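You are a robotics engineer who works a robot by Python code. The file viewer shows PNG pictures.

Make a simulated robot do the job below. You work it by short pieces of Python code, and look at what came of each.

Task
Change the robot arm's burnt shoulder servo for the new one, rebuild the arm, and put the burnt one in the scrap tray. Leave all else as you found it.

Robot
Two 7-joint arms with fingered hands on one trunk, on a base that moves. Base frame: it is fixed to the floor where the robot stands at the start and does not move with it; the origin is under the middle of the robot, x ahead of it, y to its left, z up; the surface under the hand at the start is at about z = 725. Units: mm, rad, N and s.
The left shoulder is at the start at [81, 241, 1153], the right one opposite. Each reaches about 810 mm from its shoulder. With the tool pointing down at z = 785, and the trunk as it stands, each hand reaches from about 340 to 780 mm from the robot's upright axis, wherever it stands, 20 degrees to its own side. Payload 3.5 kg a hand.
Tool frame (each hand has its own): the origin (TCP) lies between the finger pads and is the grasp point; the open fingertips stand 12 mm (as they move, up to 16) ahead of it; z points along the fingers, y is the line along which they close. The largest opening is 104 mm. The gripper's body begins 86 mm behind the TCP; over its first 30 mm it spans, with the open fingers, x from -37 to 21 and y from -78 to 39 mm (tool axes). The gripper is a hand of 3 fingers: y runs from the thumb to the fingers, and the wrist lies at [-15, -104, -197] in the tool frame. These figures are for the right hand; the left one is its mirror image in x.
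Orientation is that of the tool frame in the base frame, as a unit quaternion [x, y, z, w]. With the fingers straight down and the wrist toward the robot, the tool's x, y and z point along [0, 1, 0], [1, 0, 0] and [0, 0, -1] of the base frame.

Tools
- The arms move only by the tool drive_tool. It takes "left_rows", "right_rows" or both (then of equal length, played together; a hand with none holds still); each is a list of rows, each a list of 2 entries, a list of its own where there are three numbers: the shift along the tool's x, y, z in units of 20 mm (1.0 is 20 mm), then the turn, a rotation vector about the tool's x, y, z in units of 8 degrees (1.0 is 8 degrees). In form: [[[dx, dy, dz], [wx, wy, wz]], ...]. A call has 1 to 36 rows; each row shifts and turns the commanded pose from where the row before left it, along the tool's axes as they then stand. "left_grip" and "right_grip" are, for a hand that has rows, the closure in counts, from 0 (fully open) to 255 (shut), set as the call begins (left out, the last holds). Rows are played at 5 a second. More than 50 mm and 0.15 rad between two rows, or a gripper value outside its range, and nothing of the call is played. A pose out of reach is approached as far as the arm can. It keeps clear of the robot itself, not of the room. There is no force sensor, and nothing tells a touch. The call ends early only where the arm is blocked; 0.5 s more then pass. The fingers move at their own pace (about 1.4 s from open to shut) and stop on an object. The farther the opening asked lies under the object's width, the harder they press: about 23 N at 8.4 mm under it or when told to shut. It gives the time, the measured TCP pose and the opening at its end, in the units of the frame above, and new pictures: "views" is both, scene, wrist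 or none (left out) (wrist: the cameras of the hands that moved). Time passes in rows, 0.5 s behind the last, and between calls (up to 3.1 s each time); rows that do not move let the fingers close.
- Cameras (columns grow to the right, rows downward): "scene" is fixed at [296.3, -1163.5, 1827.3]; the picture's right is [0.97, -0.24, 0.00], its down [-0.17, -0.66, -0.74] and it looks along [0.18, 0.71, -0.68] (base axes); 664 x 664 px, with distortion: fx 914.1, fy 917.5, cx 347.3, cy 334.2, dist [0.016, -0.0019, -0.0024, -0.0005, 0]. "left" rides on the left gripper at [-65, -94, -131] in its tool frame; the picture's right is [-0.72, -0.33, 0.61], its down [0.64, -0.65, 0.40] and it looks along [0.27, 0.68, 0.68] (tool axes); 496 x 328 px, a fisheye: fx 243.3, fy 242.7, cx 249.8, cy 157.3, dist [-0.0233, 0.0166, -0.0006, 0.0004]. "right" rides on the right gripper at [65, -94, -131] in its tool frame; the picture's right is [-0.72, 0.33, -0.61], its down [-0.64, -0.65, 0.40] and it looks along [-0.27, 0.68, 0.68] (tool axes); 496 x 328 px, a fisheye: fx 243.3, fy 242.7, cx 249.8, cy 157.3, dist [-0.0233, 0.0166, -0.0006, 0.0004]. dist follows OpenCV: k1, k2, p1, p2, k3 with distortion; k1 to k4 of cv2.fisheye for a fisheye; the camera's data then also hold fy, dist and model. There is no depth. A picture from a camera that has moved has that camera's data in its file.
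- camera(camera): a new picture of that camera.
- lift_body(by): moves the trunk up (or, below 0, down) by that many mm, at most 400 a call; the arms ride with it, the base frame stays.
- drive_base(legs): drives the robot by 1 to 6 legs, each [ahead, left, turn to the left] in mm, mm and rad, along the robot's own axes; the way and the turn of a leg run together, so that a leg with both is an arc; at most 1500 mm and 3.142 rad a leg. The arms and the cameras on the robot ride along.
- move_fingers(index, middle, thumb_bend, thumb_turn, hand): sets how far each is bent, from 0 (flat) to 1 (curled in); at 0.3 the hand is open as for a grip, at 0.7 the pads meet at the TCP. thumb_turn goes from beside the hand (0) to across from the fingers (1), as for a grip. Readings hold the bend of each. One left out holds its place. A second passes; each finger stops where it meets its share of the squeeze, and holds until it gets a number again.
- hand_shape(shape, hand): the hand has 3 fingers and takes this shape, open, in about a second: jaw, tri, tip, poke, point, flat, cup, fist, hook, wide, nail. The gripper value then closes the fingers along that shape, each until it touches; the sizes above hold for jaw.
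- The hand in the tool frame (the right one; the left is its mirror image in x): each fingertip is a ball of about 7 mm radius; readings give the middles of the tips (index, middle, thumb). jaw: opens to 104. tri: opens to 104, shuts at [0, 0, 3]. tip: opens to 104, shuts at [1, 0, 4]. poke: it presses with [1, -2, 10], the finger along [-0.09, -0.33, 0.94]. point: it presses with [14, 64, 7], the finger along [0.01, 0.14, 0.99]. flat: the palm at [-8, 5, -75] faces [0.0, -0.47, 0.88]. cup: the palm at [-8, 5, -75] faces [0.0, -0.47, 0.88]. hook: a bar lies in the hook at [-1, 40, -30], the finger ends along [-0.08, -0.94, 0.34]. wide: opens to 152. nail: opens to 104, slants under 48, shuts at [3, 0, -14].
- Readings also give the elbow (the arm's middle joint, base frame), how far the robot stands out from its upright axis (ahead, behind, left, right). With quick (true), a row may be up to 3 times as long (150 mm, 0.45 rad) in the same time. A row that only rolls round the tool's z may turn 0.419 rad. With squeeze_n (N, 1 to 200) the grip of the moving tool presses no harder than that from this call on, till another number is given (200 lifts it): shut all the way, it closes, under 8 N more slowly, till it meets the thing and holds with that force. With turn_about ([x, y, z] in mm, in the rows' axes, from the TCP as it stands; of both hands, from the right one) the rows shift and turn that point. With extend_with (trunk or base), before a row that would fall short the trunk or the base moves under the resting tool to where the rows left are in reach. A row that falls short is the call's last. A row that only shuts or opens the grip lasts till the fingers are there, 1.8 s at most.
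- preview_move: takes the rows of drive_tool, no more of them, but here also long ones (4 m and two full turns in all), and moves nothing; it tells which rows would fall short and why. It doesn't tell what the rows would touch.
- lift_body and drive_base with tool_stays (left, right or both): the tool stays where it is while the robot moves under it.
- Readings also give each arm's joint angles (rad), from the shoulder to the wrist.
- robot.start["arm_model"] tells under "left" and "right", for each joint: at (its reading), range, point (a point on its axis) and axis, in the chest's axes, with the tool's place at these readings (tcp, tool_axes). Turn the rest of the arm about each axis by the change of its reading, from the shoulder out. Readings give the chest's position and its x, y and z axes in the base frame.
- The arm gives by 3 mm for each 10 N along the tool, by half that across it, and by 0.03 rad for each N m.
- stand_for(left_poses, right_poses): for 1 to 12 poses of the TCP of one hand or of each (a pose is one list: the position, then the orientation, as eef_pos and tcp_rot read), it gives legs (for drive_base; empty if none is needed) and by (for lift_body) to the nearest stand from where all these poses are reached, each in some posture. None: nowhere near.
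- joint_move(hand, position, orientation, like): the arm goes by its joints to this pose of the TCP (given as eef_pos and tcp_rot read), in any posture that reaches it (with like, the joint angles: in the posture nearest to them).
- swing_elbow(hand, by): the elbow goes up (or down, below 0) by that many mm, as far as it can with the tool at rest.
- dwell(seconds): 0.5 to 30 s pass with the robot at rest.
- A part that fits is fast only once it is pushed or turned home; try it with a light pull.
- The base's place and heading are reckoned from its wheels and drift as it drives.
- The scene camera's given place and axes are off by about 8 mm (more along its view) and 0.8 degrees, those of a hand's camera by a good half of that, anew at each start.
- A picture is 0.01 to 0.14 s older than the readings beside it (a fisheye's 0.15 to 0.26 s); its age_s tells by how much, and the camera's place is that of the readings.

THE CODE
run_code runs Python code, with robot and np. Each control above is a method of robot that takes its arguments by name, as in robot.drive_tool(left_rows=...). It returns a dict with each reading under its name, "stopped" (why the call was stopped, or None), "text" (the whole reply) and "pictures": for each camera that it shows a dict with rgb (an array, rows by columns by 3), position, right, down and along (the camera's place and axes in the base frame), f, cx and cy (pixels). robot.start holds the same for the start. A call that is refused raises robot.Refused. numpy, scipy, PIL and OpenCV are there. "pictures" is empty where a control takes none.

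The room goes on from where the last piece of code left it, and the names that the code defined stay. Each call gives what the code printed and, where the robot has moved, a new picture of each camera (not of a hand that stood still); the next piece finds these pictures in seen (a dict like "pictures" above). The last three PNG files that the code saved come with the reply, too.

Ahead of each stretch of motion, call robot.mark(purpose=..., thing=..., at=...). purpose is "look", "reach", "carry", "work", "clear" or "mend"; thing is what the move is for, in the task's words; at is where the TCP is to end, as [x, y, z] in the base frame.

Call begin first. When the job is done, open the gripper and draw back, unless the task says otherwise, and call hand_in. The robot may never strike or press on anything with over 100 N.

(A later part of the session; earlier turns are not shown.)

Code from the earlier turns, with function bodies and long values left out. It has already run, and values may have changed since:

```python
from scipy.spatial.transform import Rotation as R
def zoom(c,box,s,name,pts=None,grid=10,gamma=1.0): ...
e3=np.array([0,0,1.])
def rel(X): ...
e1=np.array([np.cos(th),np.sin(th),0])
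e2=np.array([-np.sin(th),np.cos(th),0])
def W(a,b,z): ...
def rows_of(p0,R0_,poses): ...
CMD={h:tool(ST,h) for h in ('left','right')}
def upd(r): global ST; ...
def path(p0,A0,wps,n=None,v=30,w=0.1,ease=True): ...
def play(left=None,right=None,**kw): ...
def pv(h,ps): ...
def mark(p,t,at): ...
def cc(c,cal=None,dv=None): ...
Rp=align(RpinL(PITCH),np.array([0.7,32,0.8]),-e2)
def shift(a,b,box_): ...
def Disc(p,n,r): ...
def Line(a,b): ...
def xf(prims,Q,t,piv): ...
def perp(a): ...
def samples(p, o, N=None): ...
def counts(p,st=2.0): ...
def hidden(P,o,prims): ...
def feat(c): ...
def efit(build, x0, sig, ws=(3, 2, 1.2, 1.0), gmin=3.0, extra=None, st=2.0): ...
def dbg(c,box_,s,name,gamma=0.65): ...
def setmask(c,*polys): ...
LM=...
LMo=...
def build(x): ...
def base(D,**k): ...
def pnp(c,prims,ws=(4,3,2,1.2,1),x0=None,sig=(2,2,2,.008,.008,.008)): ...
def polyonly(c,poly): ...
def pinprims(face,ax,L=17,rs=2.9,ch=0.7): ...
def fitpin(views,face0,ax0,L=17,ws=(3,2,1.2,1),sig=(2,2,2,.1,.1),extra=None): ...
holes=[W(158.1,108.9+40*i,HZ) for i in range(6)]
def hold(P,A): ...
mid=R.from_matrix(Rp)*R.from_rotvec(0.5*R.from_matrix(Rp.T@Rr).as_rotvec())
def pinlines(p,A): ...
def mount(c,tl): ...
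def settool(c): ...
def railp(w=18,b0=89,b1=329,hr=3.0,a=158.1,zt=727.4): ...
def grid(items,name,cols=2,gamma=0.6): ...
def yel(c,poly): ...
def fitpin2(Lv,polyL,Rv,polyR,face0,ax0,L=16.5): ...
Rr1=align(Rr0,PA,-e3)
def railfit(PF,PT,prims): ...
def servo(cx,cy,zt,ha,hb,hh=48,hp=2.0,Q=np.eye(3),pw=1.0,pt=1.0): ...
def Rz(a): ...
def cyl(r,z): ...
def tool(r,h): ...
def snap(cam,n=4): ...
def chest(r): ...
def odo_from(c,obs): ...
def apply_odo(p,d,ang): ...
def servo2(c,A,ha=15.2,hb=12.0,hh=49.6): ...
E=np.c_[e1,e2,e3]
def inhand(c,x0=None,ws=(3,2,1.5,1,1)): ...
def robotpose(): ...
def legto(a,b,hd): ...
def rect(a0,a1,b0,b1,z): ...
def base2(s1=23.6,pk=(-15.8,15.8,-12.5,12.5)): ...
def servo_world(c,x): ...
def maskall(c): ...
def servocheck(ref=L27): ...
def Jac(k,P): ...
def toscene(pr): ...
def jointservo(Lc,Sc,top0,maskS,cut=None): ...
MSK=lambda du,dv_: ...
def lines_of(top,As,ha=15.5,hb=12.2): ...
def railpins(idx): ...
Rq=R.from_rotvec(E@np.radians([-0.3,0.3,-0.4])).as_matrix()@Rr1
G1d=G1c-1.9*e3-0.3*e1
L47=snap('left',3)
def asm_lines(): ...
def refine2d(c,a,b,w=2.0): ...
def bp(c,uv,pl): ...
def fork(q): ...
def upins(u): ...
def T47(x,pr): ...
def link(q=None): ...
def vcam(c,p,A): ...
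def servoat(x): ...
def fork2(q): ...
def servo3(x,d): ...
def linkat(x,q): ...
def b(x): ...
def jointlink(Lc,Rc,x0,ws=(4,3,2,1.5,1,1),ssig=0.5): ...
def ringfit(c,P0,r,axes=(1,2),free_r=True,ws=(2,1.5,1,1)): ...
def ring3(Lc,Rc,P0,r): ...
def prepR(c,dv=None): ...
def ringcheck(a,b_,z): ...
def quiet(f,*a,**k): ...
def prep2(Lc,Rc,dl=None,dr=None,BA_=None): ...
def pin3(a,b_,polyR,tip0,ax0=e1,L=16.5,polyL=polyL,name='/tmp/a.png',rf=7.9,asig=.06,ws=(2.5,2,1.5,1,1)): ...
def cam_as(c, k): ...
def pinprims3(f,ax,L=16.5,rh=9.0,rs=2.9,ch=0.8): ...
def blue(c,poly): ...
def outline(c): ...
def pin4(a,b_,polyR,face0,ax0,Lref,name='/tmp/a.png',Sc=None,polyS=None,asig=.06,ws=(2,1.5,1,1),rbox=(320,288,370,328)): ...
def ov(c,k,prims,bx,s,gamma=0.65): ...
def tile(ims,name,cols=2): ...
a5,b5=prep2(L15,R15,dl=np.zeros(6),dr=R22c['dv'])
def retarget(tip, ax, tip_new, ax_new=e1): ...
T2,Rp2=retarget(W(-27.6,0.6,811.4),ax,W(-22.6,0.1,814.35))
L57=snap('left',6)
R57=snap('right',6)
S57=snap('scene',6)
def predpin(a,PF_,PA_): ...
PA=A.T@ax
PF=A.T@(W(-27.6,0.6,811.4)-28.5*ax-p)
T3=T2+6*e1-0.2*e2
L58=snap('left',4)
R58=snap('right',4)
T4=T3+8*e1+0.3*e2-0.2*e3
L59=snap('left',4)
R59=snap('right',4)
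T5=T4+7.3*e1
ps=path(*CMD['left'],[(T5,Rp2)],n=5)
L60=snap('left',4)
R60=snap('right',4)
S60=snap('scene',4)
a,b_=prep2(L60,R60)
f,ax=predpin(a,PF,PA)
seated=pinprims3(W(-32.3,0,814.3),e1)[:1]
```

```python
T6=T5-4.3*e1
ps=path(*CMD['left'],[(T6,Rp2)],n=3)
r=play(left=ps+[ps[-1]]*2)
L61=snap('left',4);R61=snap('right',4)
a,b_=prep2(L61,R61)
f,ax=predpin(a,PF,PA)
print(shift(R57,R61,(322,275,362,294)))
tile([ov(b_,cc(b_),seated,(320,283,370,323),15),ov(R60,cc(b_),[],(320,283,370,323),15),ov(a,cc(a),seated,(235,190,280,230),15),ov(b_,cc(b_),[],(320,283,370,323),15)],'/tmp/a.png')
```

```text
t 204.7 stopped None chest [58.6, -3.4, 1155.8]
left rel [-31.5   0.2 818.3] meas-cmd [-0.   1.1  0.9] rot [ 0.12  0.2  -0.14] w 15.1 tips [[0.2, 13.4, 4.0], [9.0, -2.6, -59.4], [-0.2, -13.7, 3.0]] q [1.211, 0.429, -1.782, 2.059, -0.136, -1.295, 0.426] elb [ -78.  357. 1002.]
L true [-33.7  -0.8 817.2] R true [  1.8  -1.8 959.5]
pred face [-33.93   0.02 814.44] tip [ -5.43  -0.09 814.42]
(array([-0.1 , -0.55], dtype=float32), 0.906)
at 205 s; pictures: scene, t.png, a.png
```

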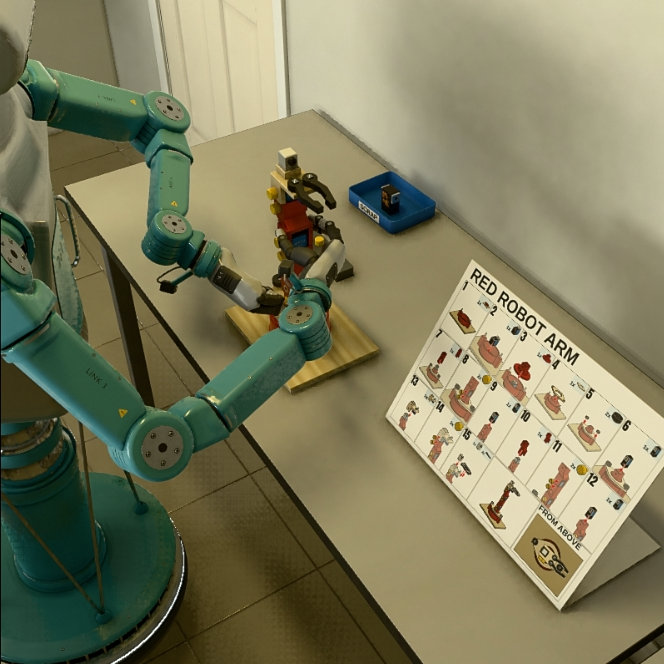

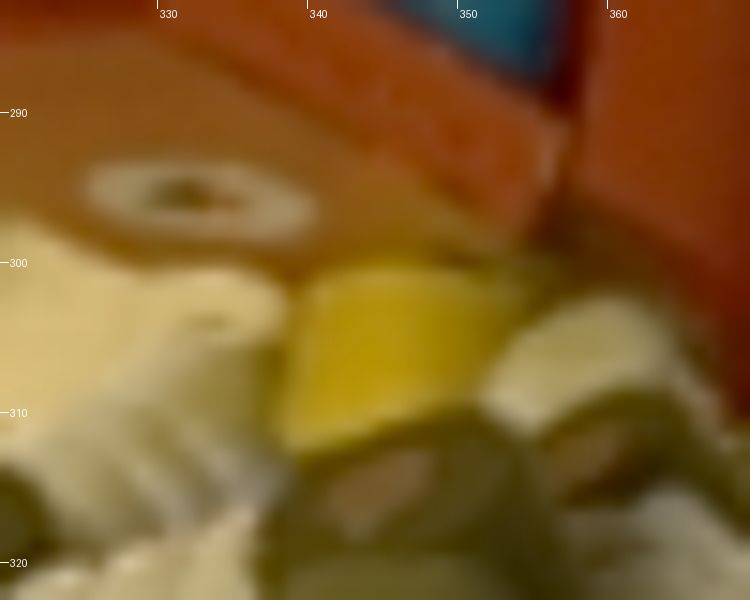

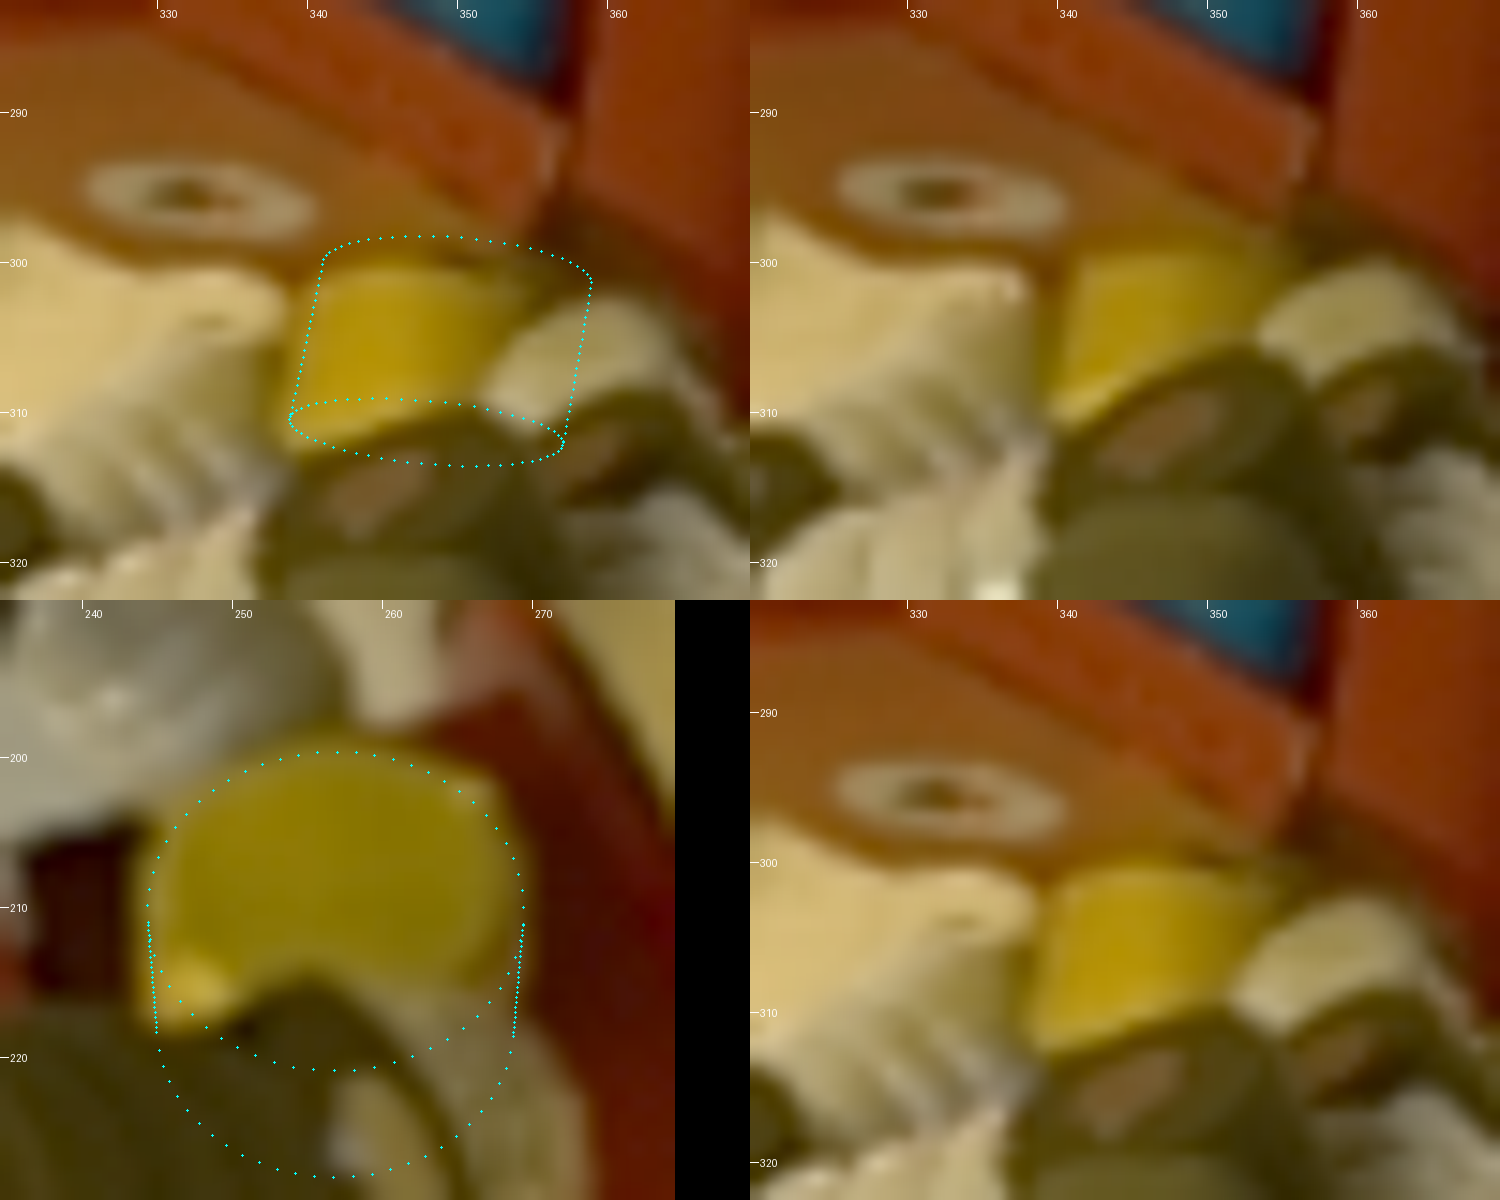

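```python
r=play(left=[(T6,Rp2)]*2+path(T6,Rp2,[(T6-13.5*e1,Rp2)],n=3),left_grip=200)
T7=T6-13.5*e1
T8=T6-4.5*e1
r=play(left=[(T7,Rp2)]*3+path(T7,Rp2,[(T8,Rp2)],n=6)+[(T8,Rp2)]*2,left_grip=255,squeeze_n=25)
L62=snap('left',4);R62=snap('right',4);S62=snap('scene',4)
a,b_=prep2(L62,R62)
print(shift(R57,R62,(322,275,362,294)),shift(S57,S62,(300,345,385,395)))
tile([ov(b_,cc(b_),seated,(320,283,370,328),15),ov(b_,cc(b_),[],(320,283,370,328),15),ov(a,cc(a),seated,(230,185,280,235),13)],'/tmp/a.png')
```

```text
t 206.6 stopped None chest [58.5, -3.5, 1155.8]
left rel [-44.9   0.3 818.7] meas-cmd [0.1 1.2 1.3] rot [-0.05  0.12 -0.1 ] w 23.0 tips [[-1.1, 17.9, 4.3], [9.2, -2.6, -48.3], [-0.6, -18.2, 3.4]] q [1.194, 0.415, -1.785, 2.086, -0.152, -1.337, 0.424] elb [ -82.  353. 1000.]
t 210.2 stopped None chest [57.8, -3.0, 1156.8]
left rel [-40.7  -0.6 816.1] meas-cmd [-4.7  0.3 -1.3] rot [ 0.1   0.46 -0.29] w 0.0 tips [[-1.5, 0.1, 2.1], [7.0, -3.3, -56.3], [5.0, -4.9, 3.0]] q [1.197, 0.422, -1.78, 2.073, -0.141, -1.316, 0.422] elb [-81. 356. 998.]
L true [-43.3   1.  815. ] R true [  1.3  -1.  959.4]
(array([ 0.87, -1.53], dtype=float32), 0.972) (array([-0.08, -0.01], dtype=float32), 0.997)
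at 218 s; pictures: scene, left, t.png, a.png
```

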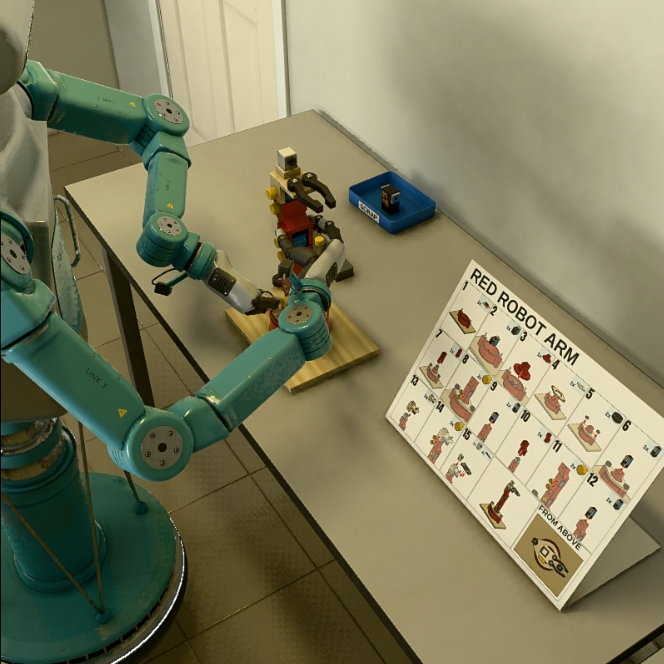

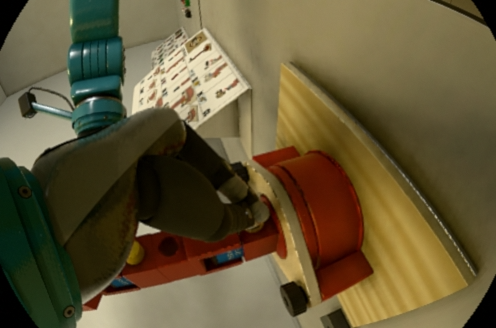

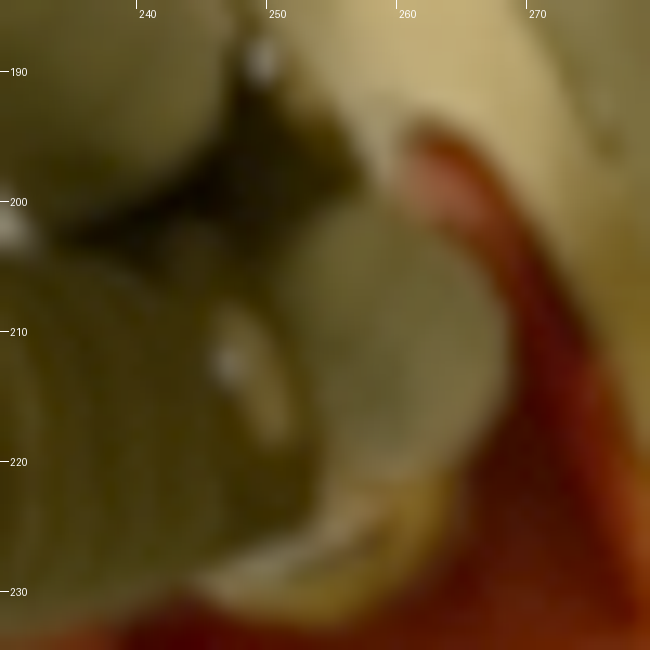

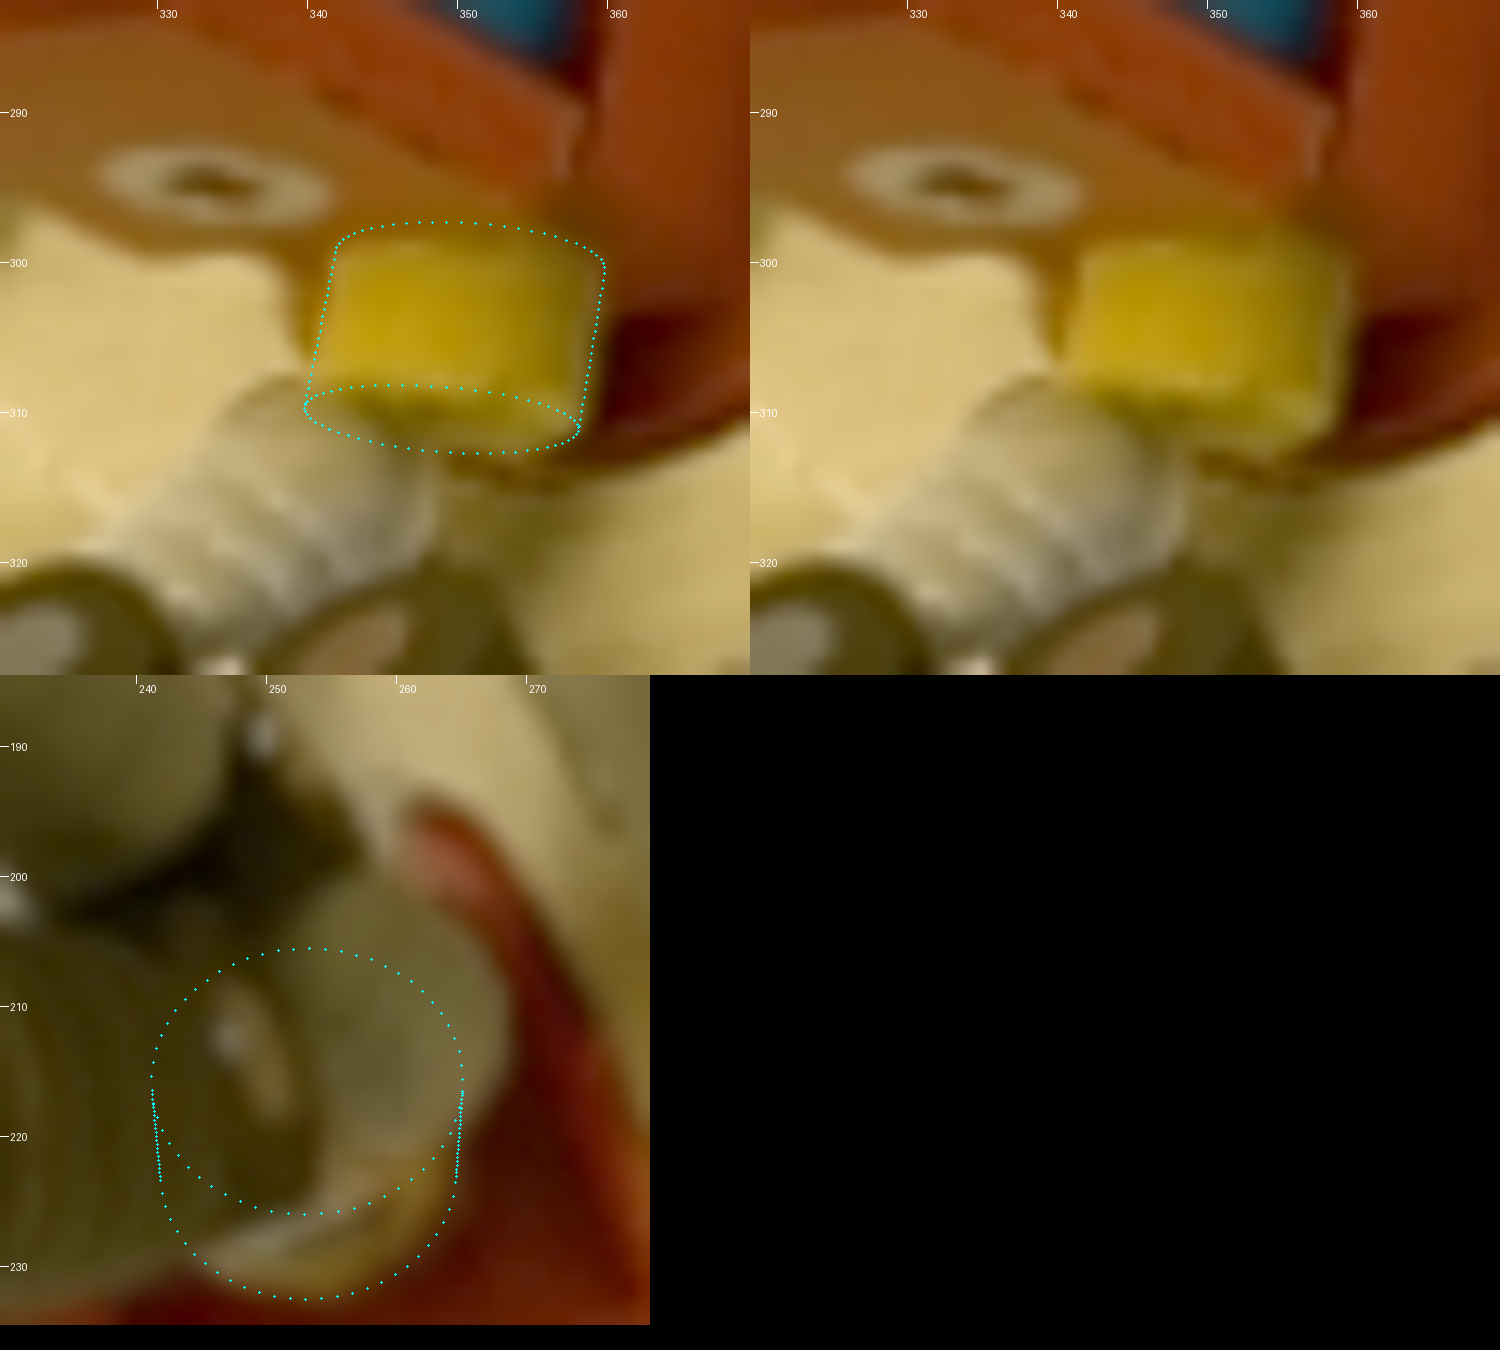

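```python
T9=T6+1.4*e1
r=play(left=path(T8,Rp2,[(T6-12*e1,Rp2)],n=3))
r=play(left=[(T6-12*e1,Rp2)]*2+path(T6-12*e1,Rp2,[(T9,Rp2)],n=4),left_grip=195)
r=play(left=[(T9,Rp2)]*4,left_grip=255,squeeze_n=16)
L63=snap('left',2);R63=snap('right',3)
T10=T9-2.4*e1
r=play(left=path(T9,Rp2,[(T10,Rp2)],n=2)+[(T10,Rp2)]*2)
L64=snap('left',2);R64=snap('right',3)
a3,b3=prep2(L63,R63);a,b_=prep2(L64,R64)
print(shift(R63,R64,(322,275,362,294)),shift(R63,R64,(339,297,353,308)))
tile([ov(b3,cc(b3),seated,(320,283,370,323),15),ov(b_,cc(b_),seated,(320,283,370,323),15),ov(b3,cc(b3),[],(320,283,370,323),15),ov(b_,cc(b_),[],(320,283,370,323),15)],'/tmp/a.png')
```

```text
t 220.9 stopped None chest [58.1, -2.8, 1155.6]
left rel [-42.8  -1.  818. ] meas-cmd [ 0.7 -0.1  0.6] rot [ 0.22  0.18 -0.09] w 0.0 tips [[-3.9, -9.0, -1.1], [7.0, -3.3, -56.3], [5.8, 4.4, -0.9]] q [1.19, 0.417, -1.78, 2.08, -0.152, -1.332, 0.421] elb [-80. 356. 996.]
t 223.7 stopped None chest [58.0, -2.7, 1155.6]
left rel [-28.9  -0.5 818.1] meas-cmd [1.2 0.4 0.7] rot [ 0.22  0.18 -0.09] w 24.9 tips [[-0.4, 19.0, 4.2], [8.9, -3.4, -48.6], [0.1, -20.1, 3.1]] q [1.204, 0.435, -1.768, 2.059, -0.134, -1.29, 0.414] elb [ -80.  356. 1002.]
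t 225.4 stopped None chest [58.1, -2.7, 1155.6]
left rel [-28.6  -0.8 818.5] meas-cmd [1.5 0.  1.1] rot [ 0.12  0.2  -0.14] w 15.8 tips [[-2.2, 14.3, 3.4], [8.2, -3.0, -54.2], [-0.1, -12.2, 2.6]] q [1.204, 0.435, -1.768, 2.059, -0.134, -1.29, 0.414] elb [ -80.  356. 1002.]
t 226.4 stopped None chest [58.1, -2.6, 1155.6]
left rel [-29.8  -0.2 819.2] meas-cmd [2.7 0.7 1.8] rot [ 0.03 -0.05 -0.04] w 15.1 tips [[-2.2, 14.3, 3.4], [8.7, -2.3, -58.4], [-0.1, -12.2, 2.6]] q [1.201, 0.433, -1.768, 2.061, -0.14, -1.295, 0.414] elb [ -80.  357. 1001.]
L true [-31.8  -0.6 818.4] R true [  1.   -1.3 959.9]
L true [-33.   -0.1 818.3] R true [  2.2  -1.4 959.4]
(array([-0.11,  0.43], dtype=float32), 0.882) (array([-0.17,  0.22], dtype=float32), 0.901)
at 226 s; pictures: scene, left, t.png, a.png
```

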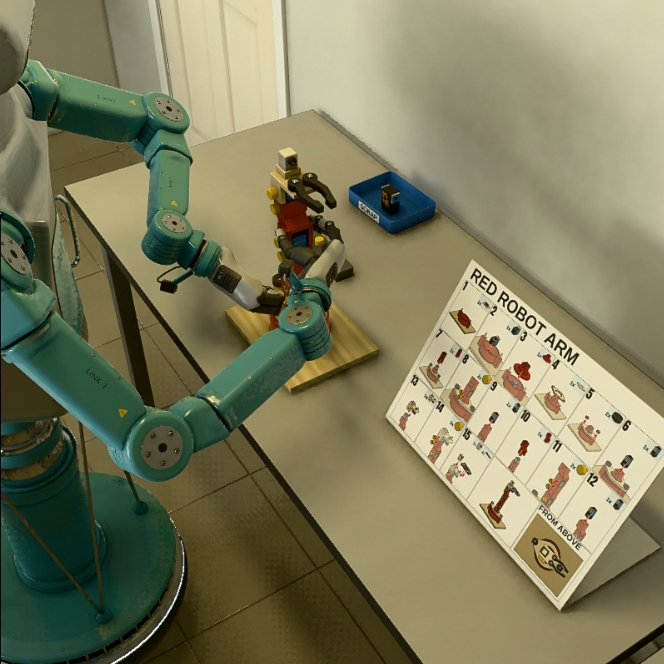

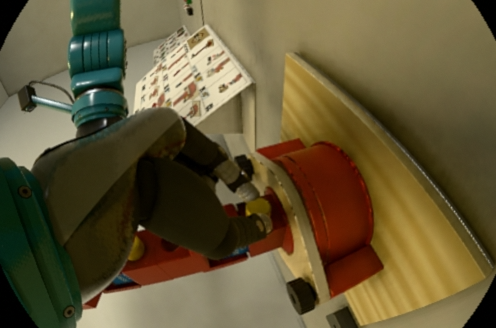

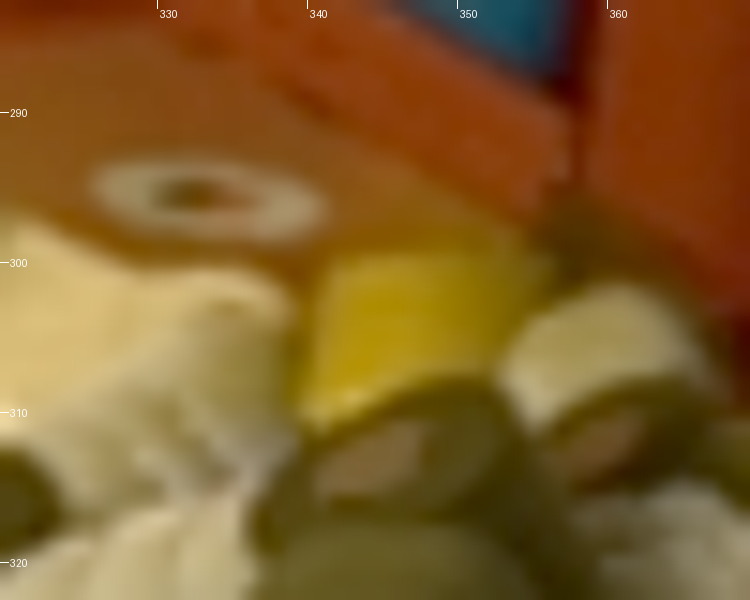

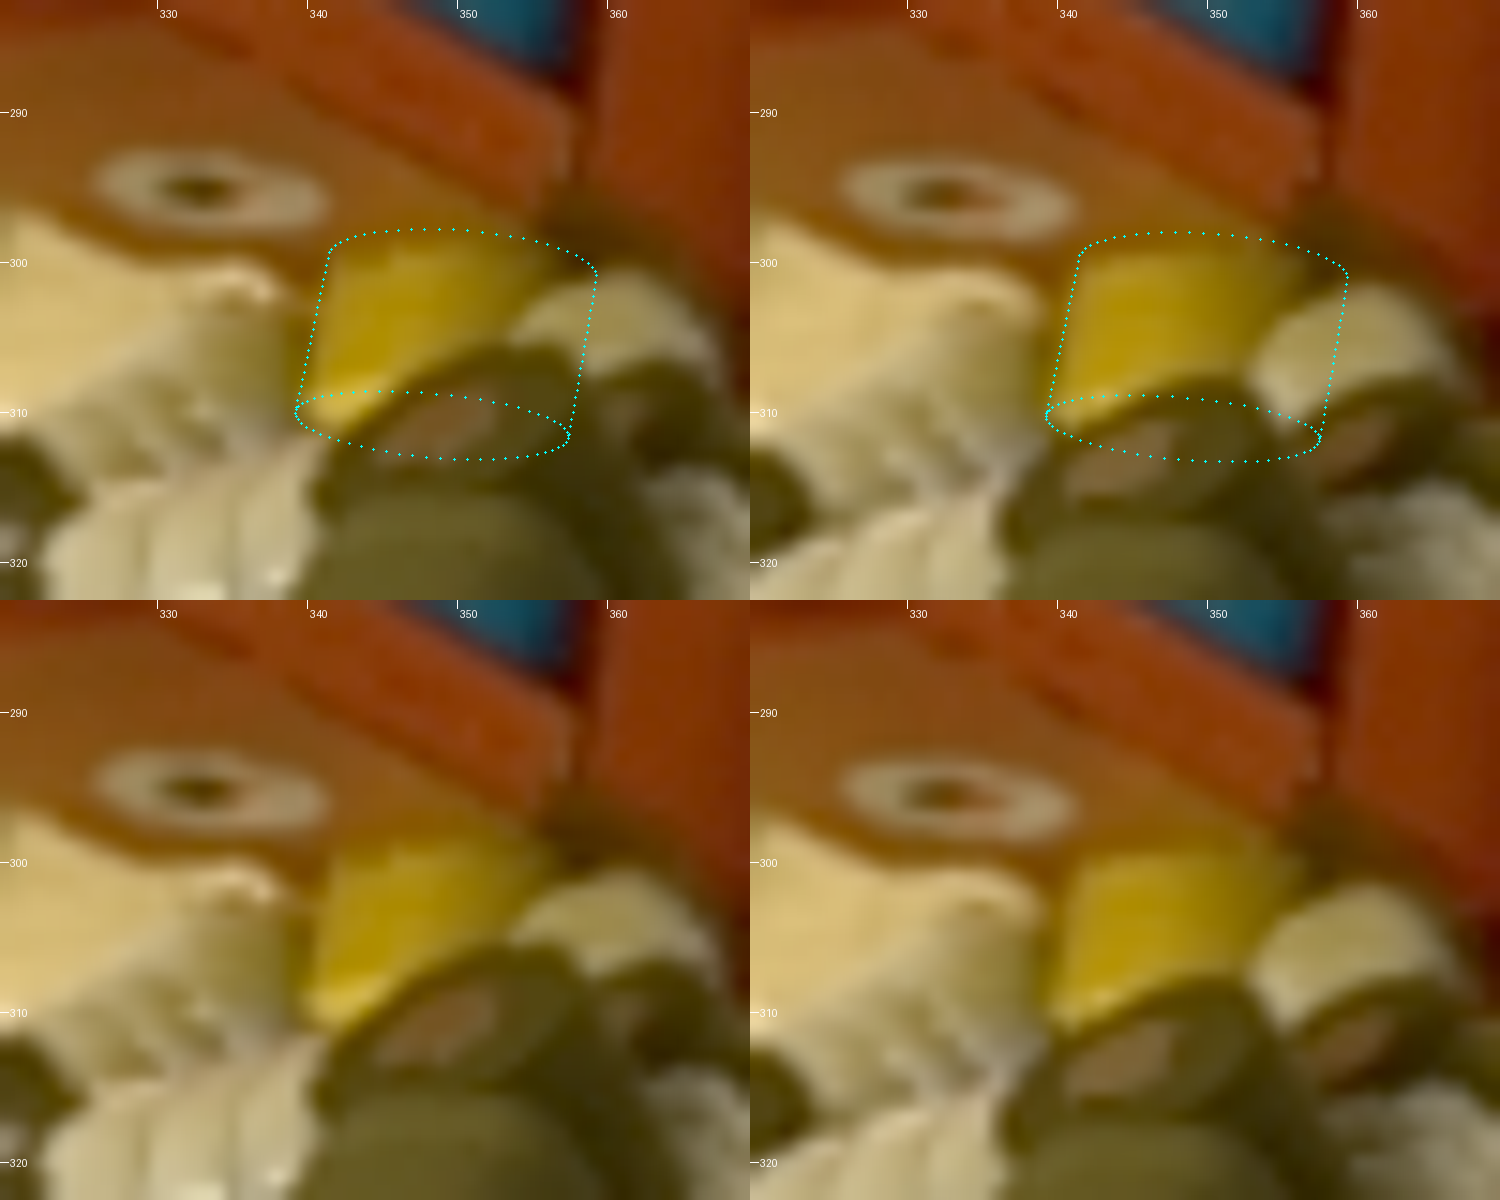

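```python
c=dict(L47);setmask(c,LM,[(240,195),(272,195),(275,240),(240,225)]);pnp(c,railpins([2,3]),ws=(4,3,2,1.2,1),sig=(3,3,3,.008,.008,.02))
offR=cc(c)['true'][0]-(G1d+10*e3);print(E.T@offR,np.degrees(E.T@R.from_matrix(cc(c)['true'][1]@Rr1.T).as_rotvec()))
Rq2=Rz(np.radians(-0.8))@Rq
G2=holes[2]+12*e3-Rr1@np.array([-2.2,0,1.2])-offR;print(rel(G2))
pl,Al=CMD['left']
ps=[(T9-0.6*e1,Rp2)]*2+path(T9-0.6*e1,Rp2,[(T9-22*e1+3*e3,Rp2),(W(-72,35,848),Rp),(W(-25,140,862),mid.as_matrix()),(G2+48*e3-25*e1+6*e2,Rq2),(G2+17*e3,Rq2)],n=32)
pv('left',ps)
for p,A in ps[::2]: print(rel(p),(E.T@A)[:,2])
rw=rows_of(*CMD['left'],ps);print(max(np.linalg.norm(x[0]) for x in rw)*20,max(np.linalg.norm(x[1]) for x in rw)*8)
```

```text
left n 152 mad 0.18; 
dv [-3.64  -0.259  1.059  0.001  0.001  0.023] sd [0.217 0.192 0.246 0.003 0.006 0.002] true [157.3 231.  768. ]
[-3.226  0.959  0.525] [-0.181  0.299  1.357]
[161.3 190.4 758.3]
every row is in reach
left fingertips at the last pose, as now bent (base frame): [[611.0, 261.0, 774.0], [581.0, 302.0, 815.0], [586.0, 256.0, 774.0]]
[-30.7  -0.9 817.4] [ 0.791  0.023 -0.612]
[-38.   -1.9 817.8] [ 0.791  0.023 -0.612]
[-59.5   4.2 824.8] [ 0.787  0.017 -0.616]
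[-71.3  37.  848.5] [ 0.738 -0.025 -0.675]
[-63.1  60.  853.5] [ 0.673 -0.028 -0.739]
[-54.8  80.5 857.3] [ 0.599 -0.044 -0.799]
[-46.4  99.2 859.8] [ 0.52  -0.081 -0.85 ]
[-37.7 116.6 861.3] [ 0.441 -0.136 -0.887]
[-28.5 133.7 862. ] [ 0.363 -0.203 -0.909]
[-16.6 150.9 861.3] [ 0.281 -0.274 -0.92 ]
[  4.6 167.2 857.4] [ 0.186 -0.362 -0.913]
[ 33.  181.3 850.2] [ 0.099 -0.46  -0.882]
[ 65.5 191.8 839.7] [ 0.035 -0.553 -0.832]
[ 99.3 197.5 826. ] [-0.    -0.622 -0.783]
[126.9 197.6 812. ] [-0.012 -0.651 -0.759]
[145.8 194.5 796.6] [-0.013 -0.654 -0.757]
[158.4 191.2 779.2] [-0.013 -0.654 -0.757]
23.950498475892598 7.104053349709353
at 226 s; pictures: scene
```

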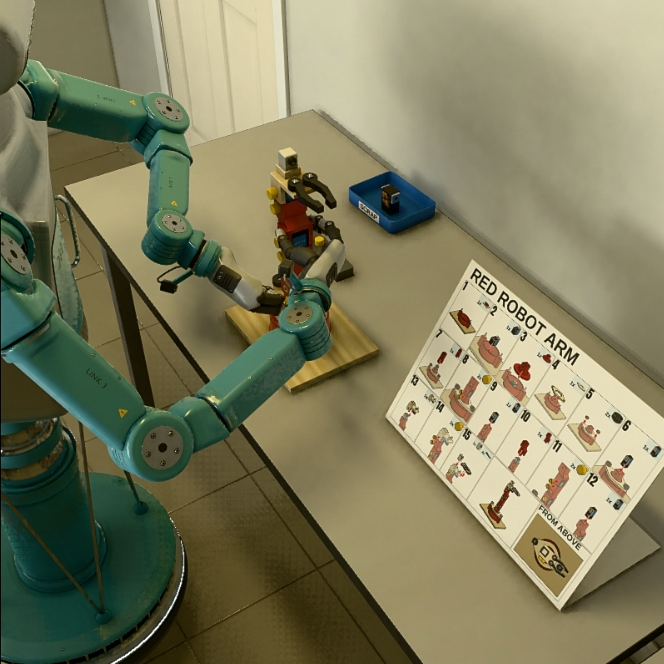

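```python
mark('reach','upper shoulder pin',G2)
Tn=T9-0.6*e1
ps=[(Tn,Rp2)]*2+[(Tn-5*e1,Rp2),(Tn-14*e1,Rp2)]+path(Tn-14*e1,Rp2,[(W(-70,25,842),Rp),(W(-25,145,862),mid.as_matrix()),(G2+48*e3-25*e1+6*e2,Rq2),(G2+17*e3,Rq2)],n=31)
rw=rows_of(*CMD['left'],ps);print(max(np.linalg.norm(x[0]) for x in rw)*20,max(np.linalg.norm(x[1]) for x in rw)*8,[rel(p).tolist() for p,_ in ps[4:10]])
r=play(left=ps+[ps[-1]],left_grip=188)
r=upd(robot.dwell(seconds=0.5))
L65=snap('left',3);R65=snap('right',3);S65=snap('scene',3)
c=L65;setmask(c,LMo);pnp(c,railpins([2]),ws=(4,3,2,1.2,1),x0=L47.get('dv',np.array([-3.6,-.3,1,0,0,.023])),sig=(3,3,3,.008,.008,.02))
p,A=cc(c)['true'];print('face in tool',A.T@(holes[2]+12*e3-p),A.T@-e3,E.T@(p-CMD['left'][0]),np.degrees(E.T@R.from_matrix(A@Rr1.T).as_rotvec()))
dbg(c,(180,150,380,280),5,'/tmp/a.png');zoom(R65,(300,260,390,328),10,'/tmp/b.png')
```

```text
18.615243827775995 7.0607732844638464 [[-49.4, 3.2, 821.6], [-58.2, 10.4, 829.2], [-68.1, 19.9, 838.5], [-68.9, 28.3, 843.3], [-65.7, 37.7, 846.5], [-61.8, 48.7, 849.8]]
t 233.9 stopped None chest [57.1, -3.4, 1157.9]
left rel [161.1 190.2 776.9] meas-cmd [-0.2 -0.2  1.6] rot [0.01 0.07 0.19] w 26.3 tips [[0.6, 20.6, 3.8], [8.0, -3.1, -48.2], [-0.1, -22.1, 3.2]] q [1.077, 0.991, -1.424, 1.51, 0.681, -0.264, 1.587] elb [-122.  515. 1043.]
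left n 114 mad 0.16; 
dv [-1.339 -0.755  1.389 -0.    -0.003  0.026] sd [0.297 0.26  0.384 0.004 0.006 0.002] true [159.  190.6 777.5]
face in tool [10.619 -0.974 14.881] [ 0.655 -0.002  0.755] [-2.298  0.237  2.243] [-0.41   0.252  0.231]
at 234 s; pictures: scene, left, a.png, b.png
```

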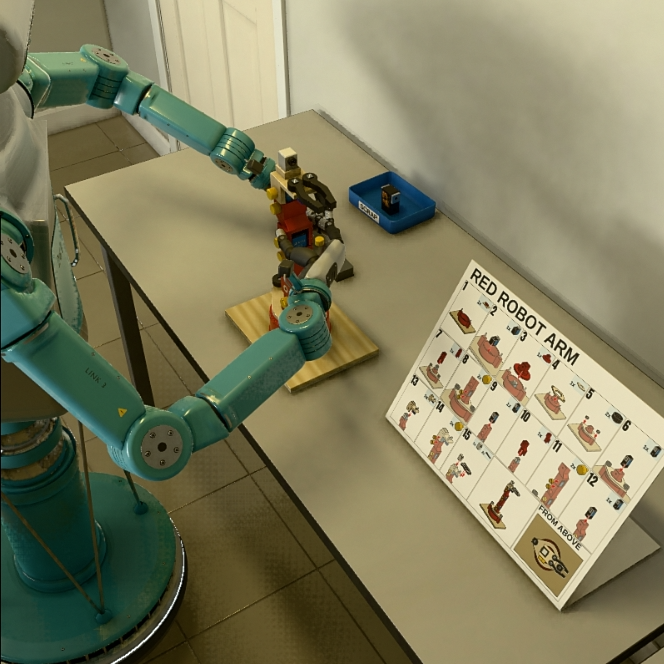

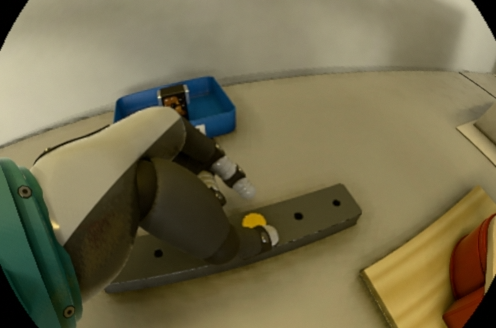

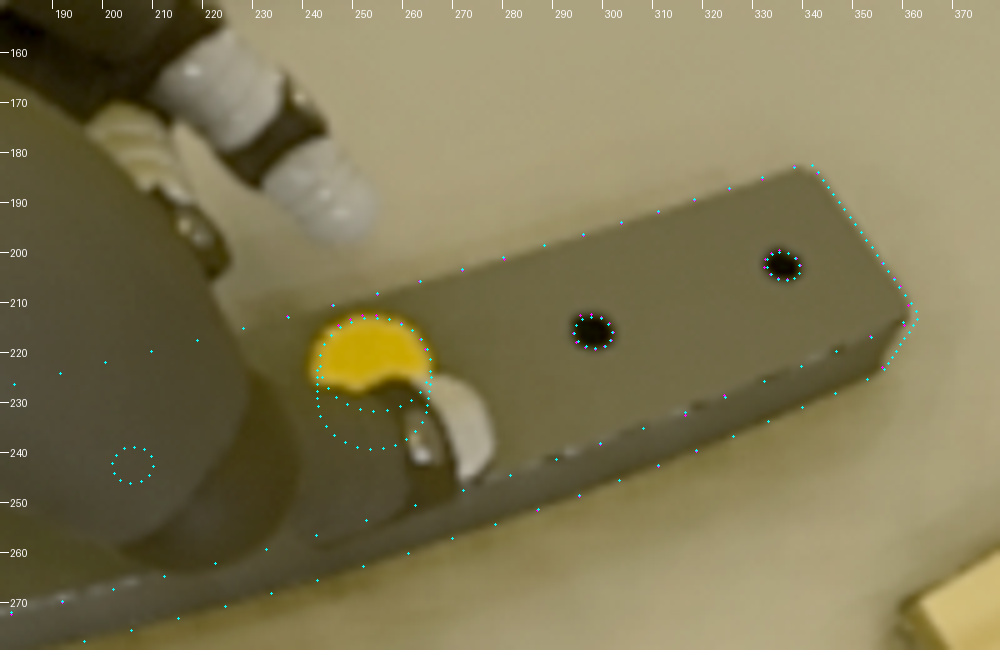

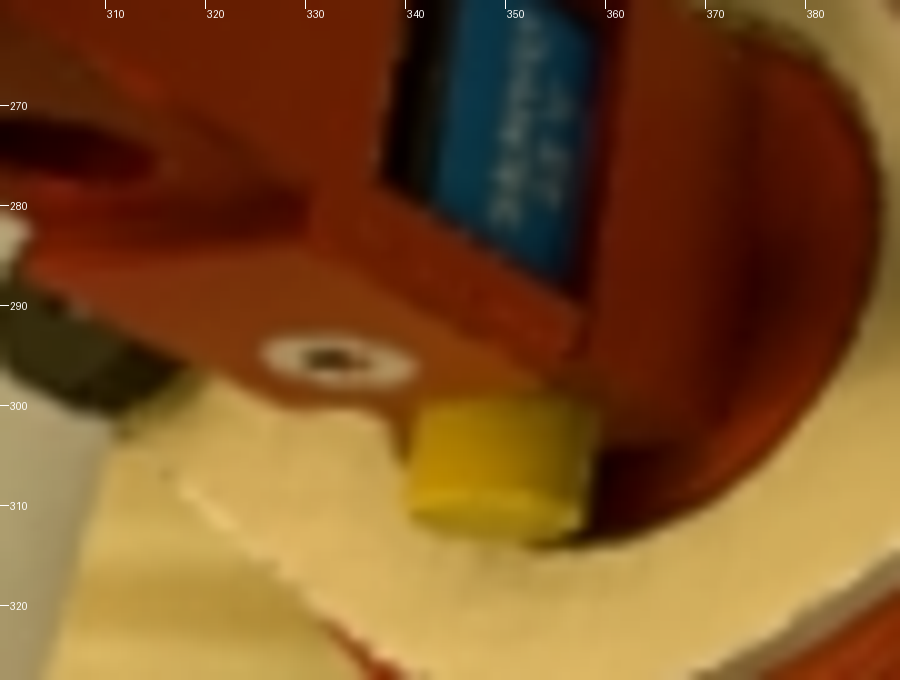

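```python
G2b=CMD['left'][0]+E@np.array([0,0.9,-17.8])
ps=path(*CMD['left'],[(G2b,Rq2)],n=6)
r=play(left=ps+[ps[-1]]*1,left_grip=199)
L66=snap('left',3)
c=L66;setmask(c,[(0,100),(180,100),(245,160),(260,190),(250,199),(235,200),(232,221),(262,219),(280,228),(278,246),(215,268),(140,228),(60,328),(0,328)]);pnp(c,railpins([2]),ws=(4,3,2,1.2,1),x0=L65['dv'],sig=(3,3,3,.008,.008,.02))
p,A=cc(c)['true'];print('face in tool',A.T@(holes[2]+12*e3-p),A.T@-e3,E.T@(p-CMD['left'][0]))
dbg(c,(200,160,370,270),6,'/tmp/a.png')
```

```text
t 235.9 stopped None chest [57.1, -3.4, 1157.9]
left rel [160.2 191.7 759.2] meas-cmd [-1.1  0.4  1.7] rot [0.01 0.07 0.19] w 22.7 tips [[0.2, 18.1, 4.4], [8.0, -3.1, -48.2], [0.6, -20.1, 2.8]] q [1.031, 0.962, -1.405, 1.459, 0.653, -0.23, 1.588] elb [-124.  513. 1032.]
left n 130 mad 0.18; 
dv [-1.782 -0.75   1.796  0.002 -0.003  0.025] sd [0.24  0.152 0.351 0.004 0.006 0.002] true [157.5 190.9 759.6]
face in tool [-1.311  0.635  1.507] [ 0.653 -0.005  0.758] [-3.875 -0.419  2.124]
at 236 s; pictures: scene, left, a.png
```

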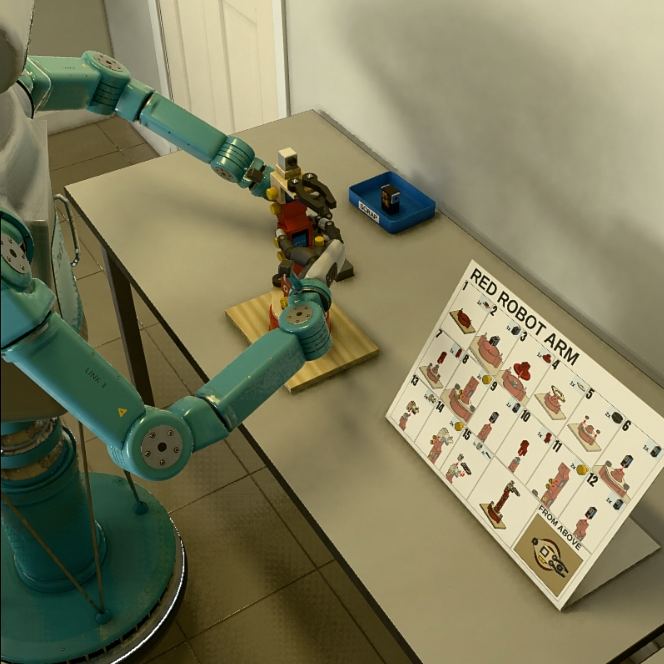

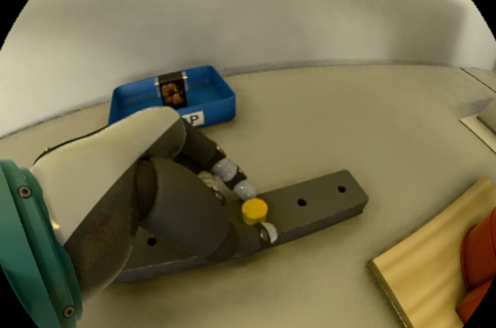

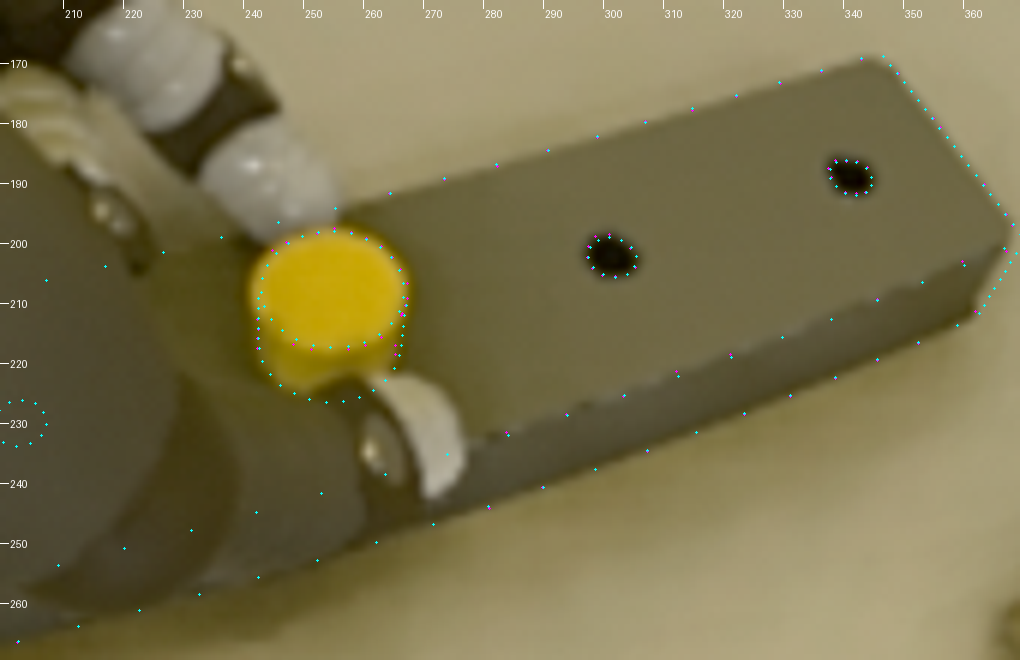

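```python
G2c=G2b+E@np.array([1.2,1.0,-0.5])
r=play(left=[(G2c,Rq2)]*1)
r=play(left=[(G2c,Rq2)]*4,left_grip=255,squeeze_n=11)
L67=snap('left',3)
c=L67;setmask(c,LM);pnp(c,railpins([2]),ws=(4,3,2,1.2,1),x0=L65['dv'],sig=(3,3,3,.008,.008,.02))
p,A=cc(c)['true'];print('face in tool',A.T@(holes[2]+12*e3-p),A.T@-e3,E.T@(p-CMD['left'][0]))
grid([(L67,(225,180,295,245),10,[]),(L47,(225,180,295,245),10,[])],'/tmp/a.png')
```

```text
t 236.5 stopped None chest [57.1, -3.4, 1157.9]
left rel [163.1 193.1 758.5] meas-cmd [0.6 0.8 1.5] rot [0.03 0.03 0.1 ] w 22.8 tips [[0.2, 18.1, 4.4], [8.0, -3.1, -48.2], [0.6, -20.1, 2.8]] q [1.042, 0.96, -1.417, 1.447, 0.663, -0.222, 1.581] elb [-122.  511. 1031.]
t 238.0 stopped None chest [57.1, -3.4, 1157.9]
left rel [162.9 192.9 758.6] meas-cmd [0.4 0.6 1.6] rot [0.01 0.07 0.19] w 18.6 tips [[-0.9, 13.5, 3.0], [8.3, -2.9, -56.4], [0.2, -16.2, 3.0]] q [1.04, 0.96, -1.415, 1.449, 0.663, -0.223, 1.581] elb [-122.  511. 1031.]
left n 35 mad 0.29; 
dv [ 1.166 -1.051 -0.525  0.001 -0.004  0.038] sd [0.666 0.317 1.117 0.007 0.008 0.005] true [163.7 191.2 757.3]
face in tool [-3.036 -5.642 -0.11 ] [ 0.654 -0.006  0.756] [ 1.18  -1.059  0.306]
at 238 s; pictures: scene, left, t.png, a.png
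```

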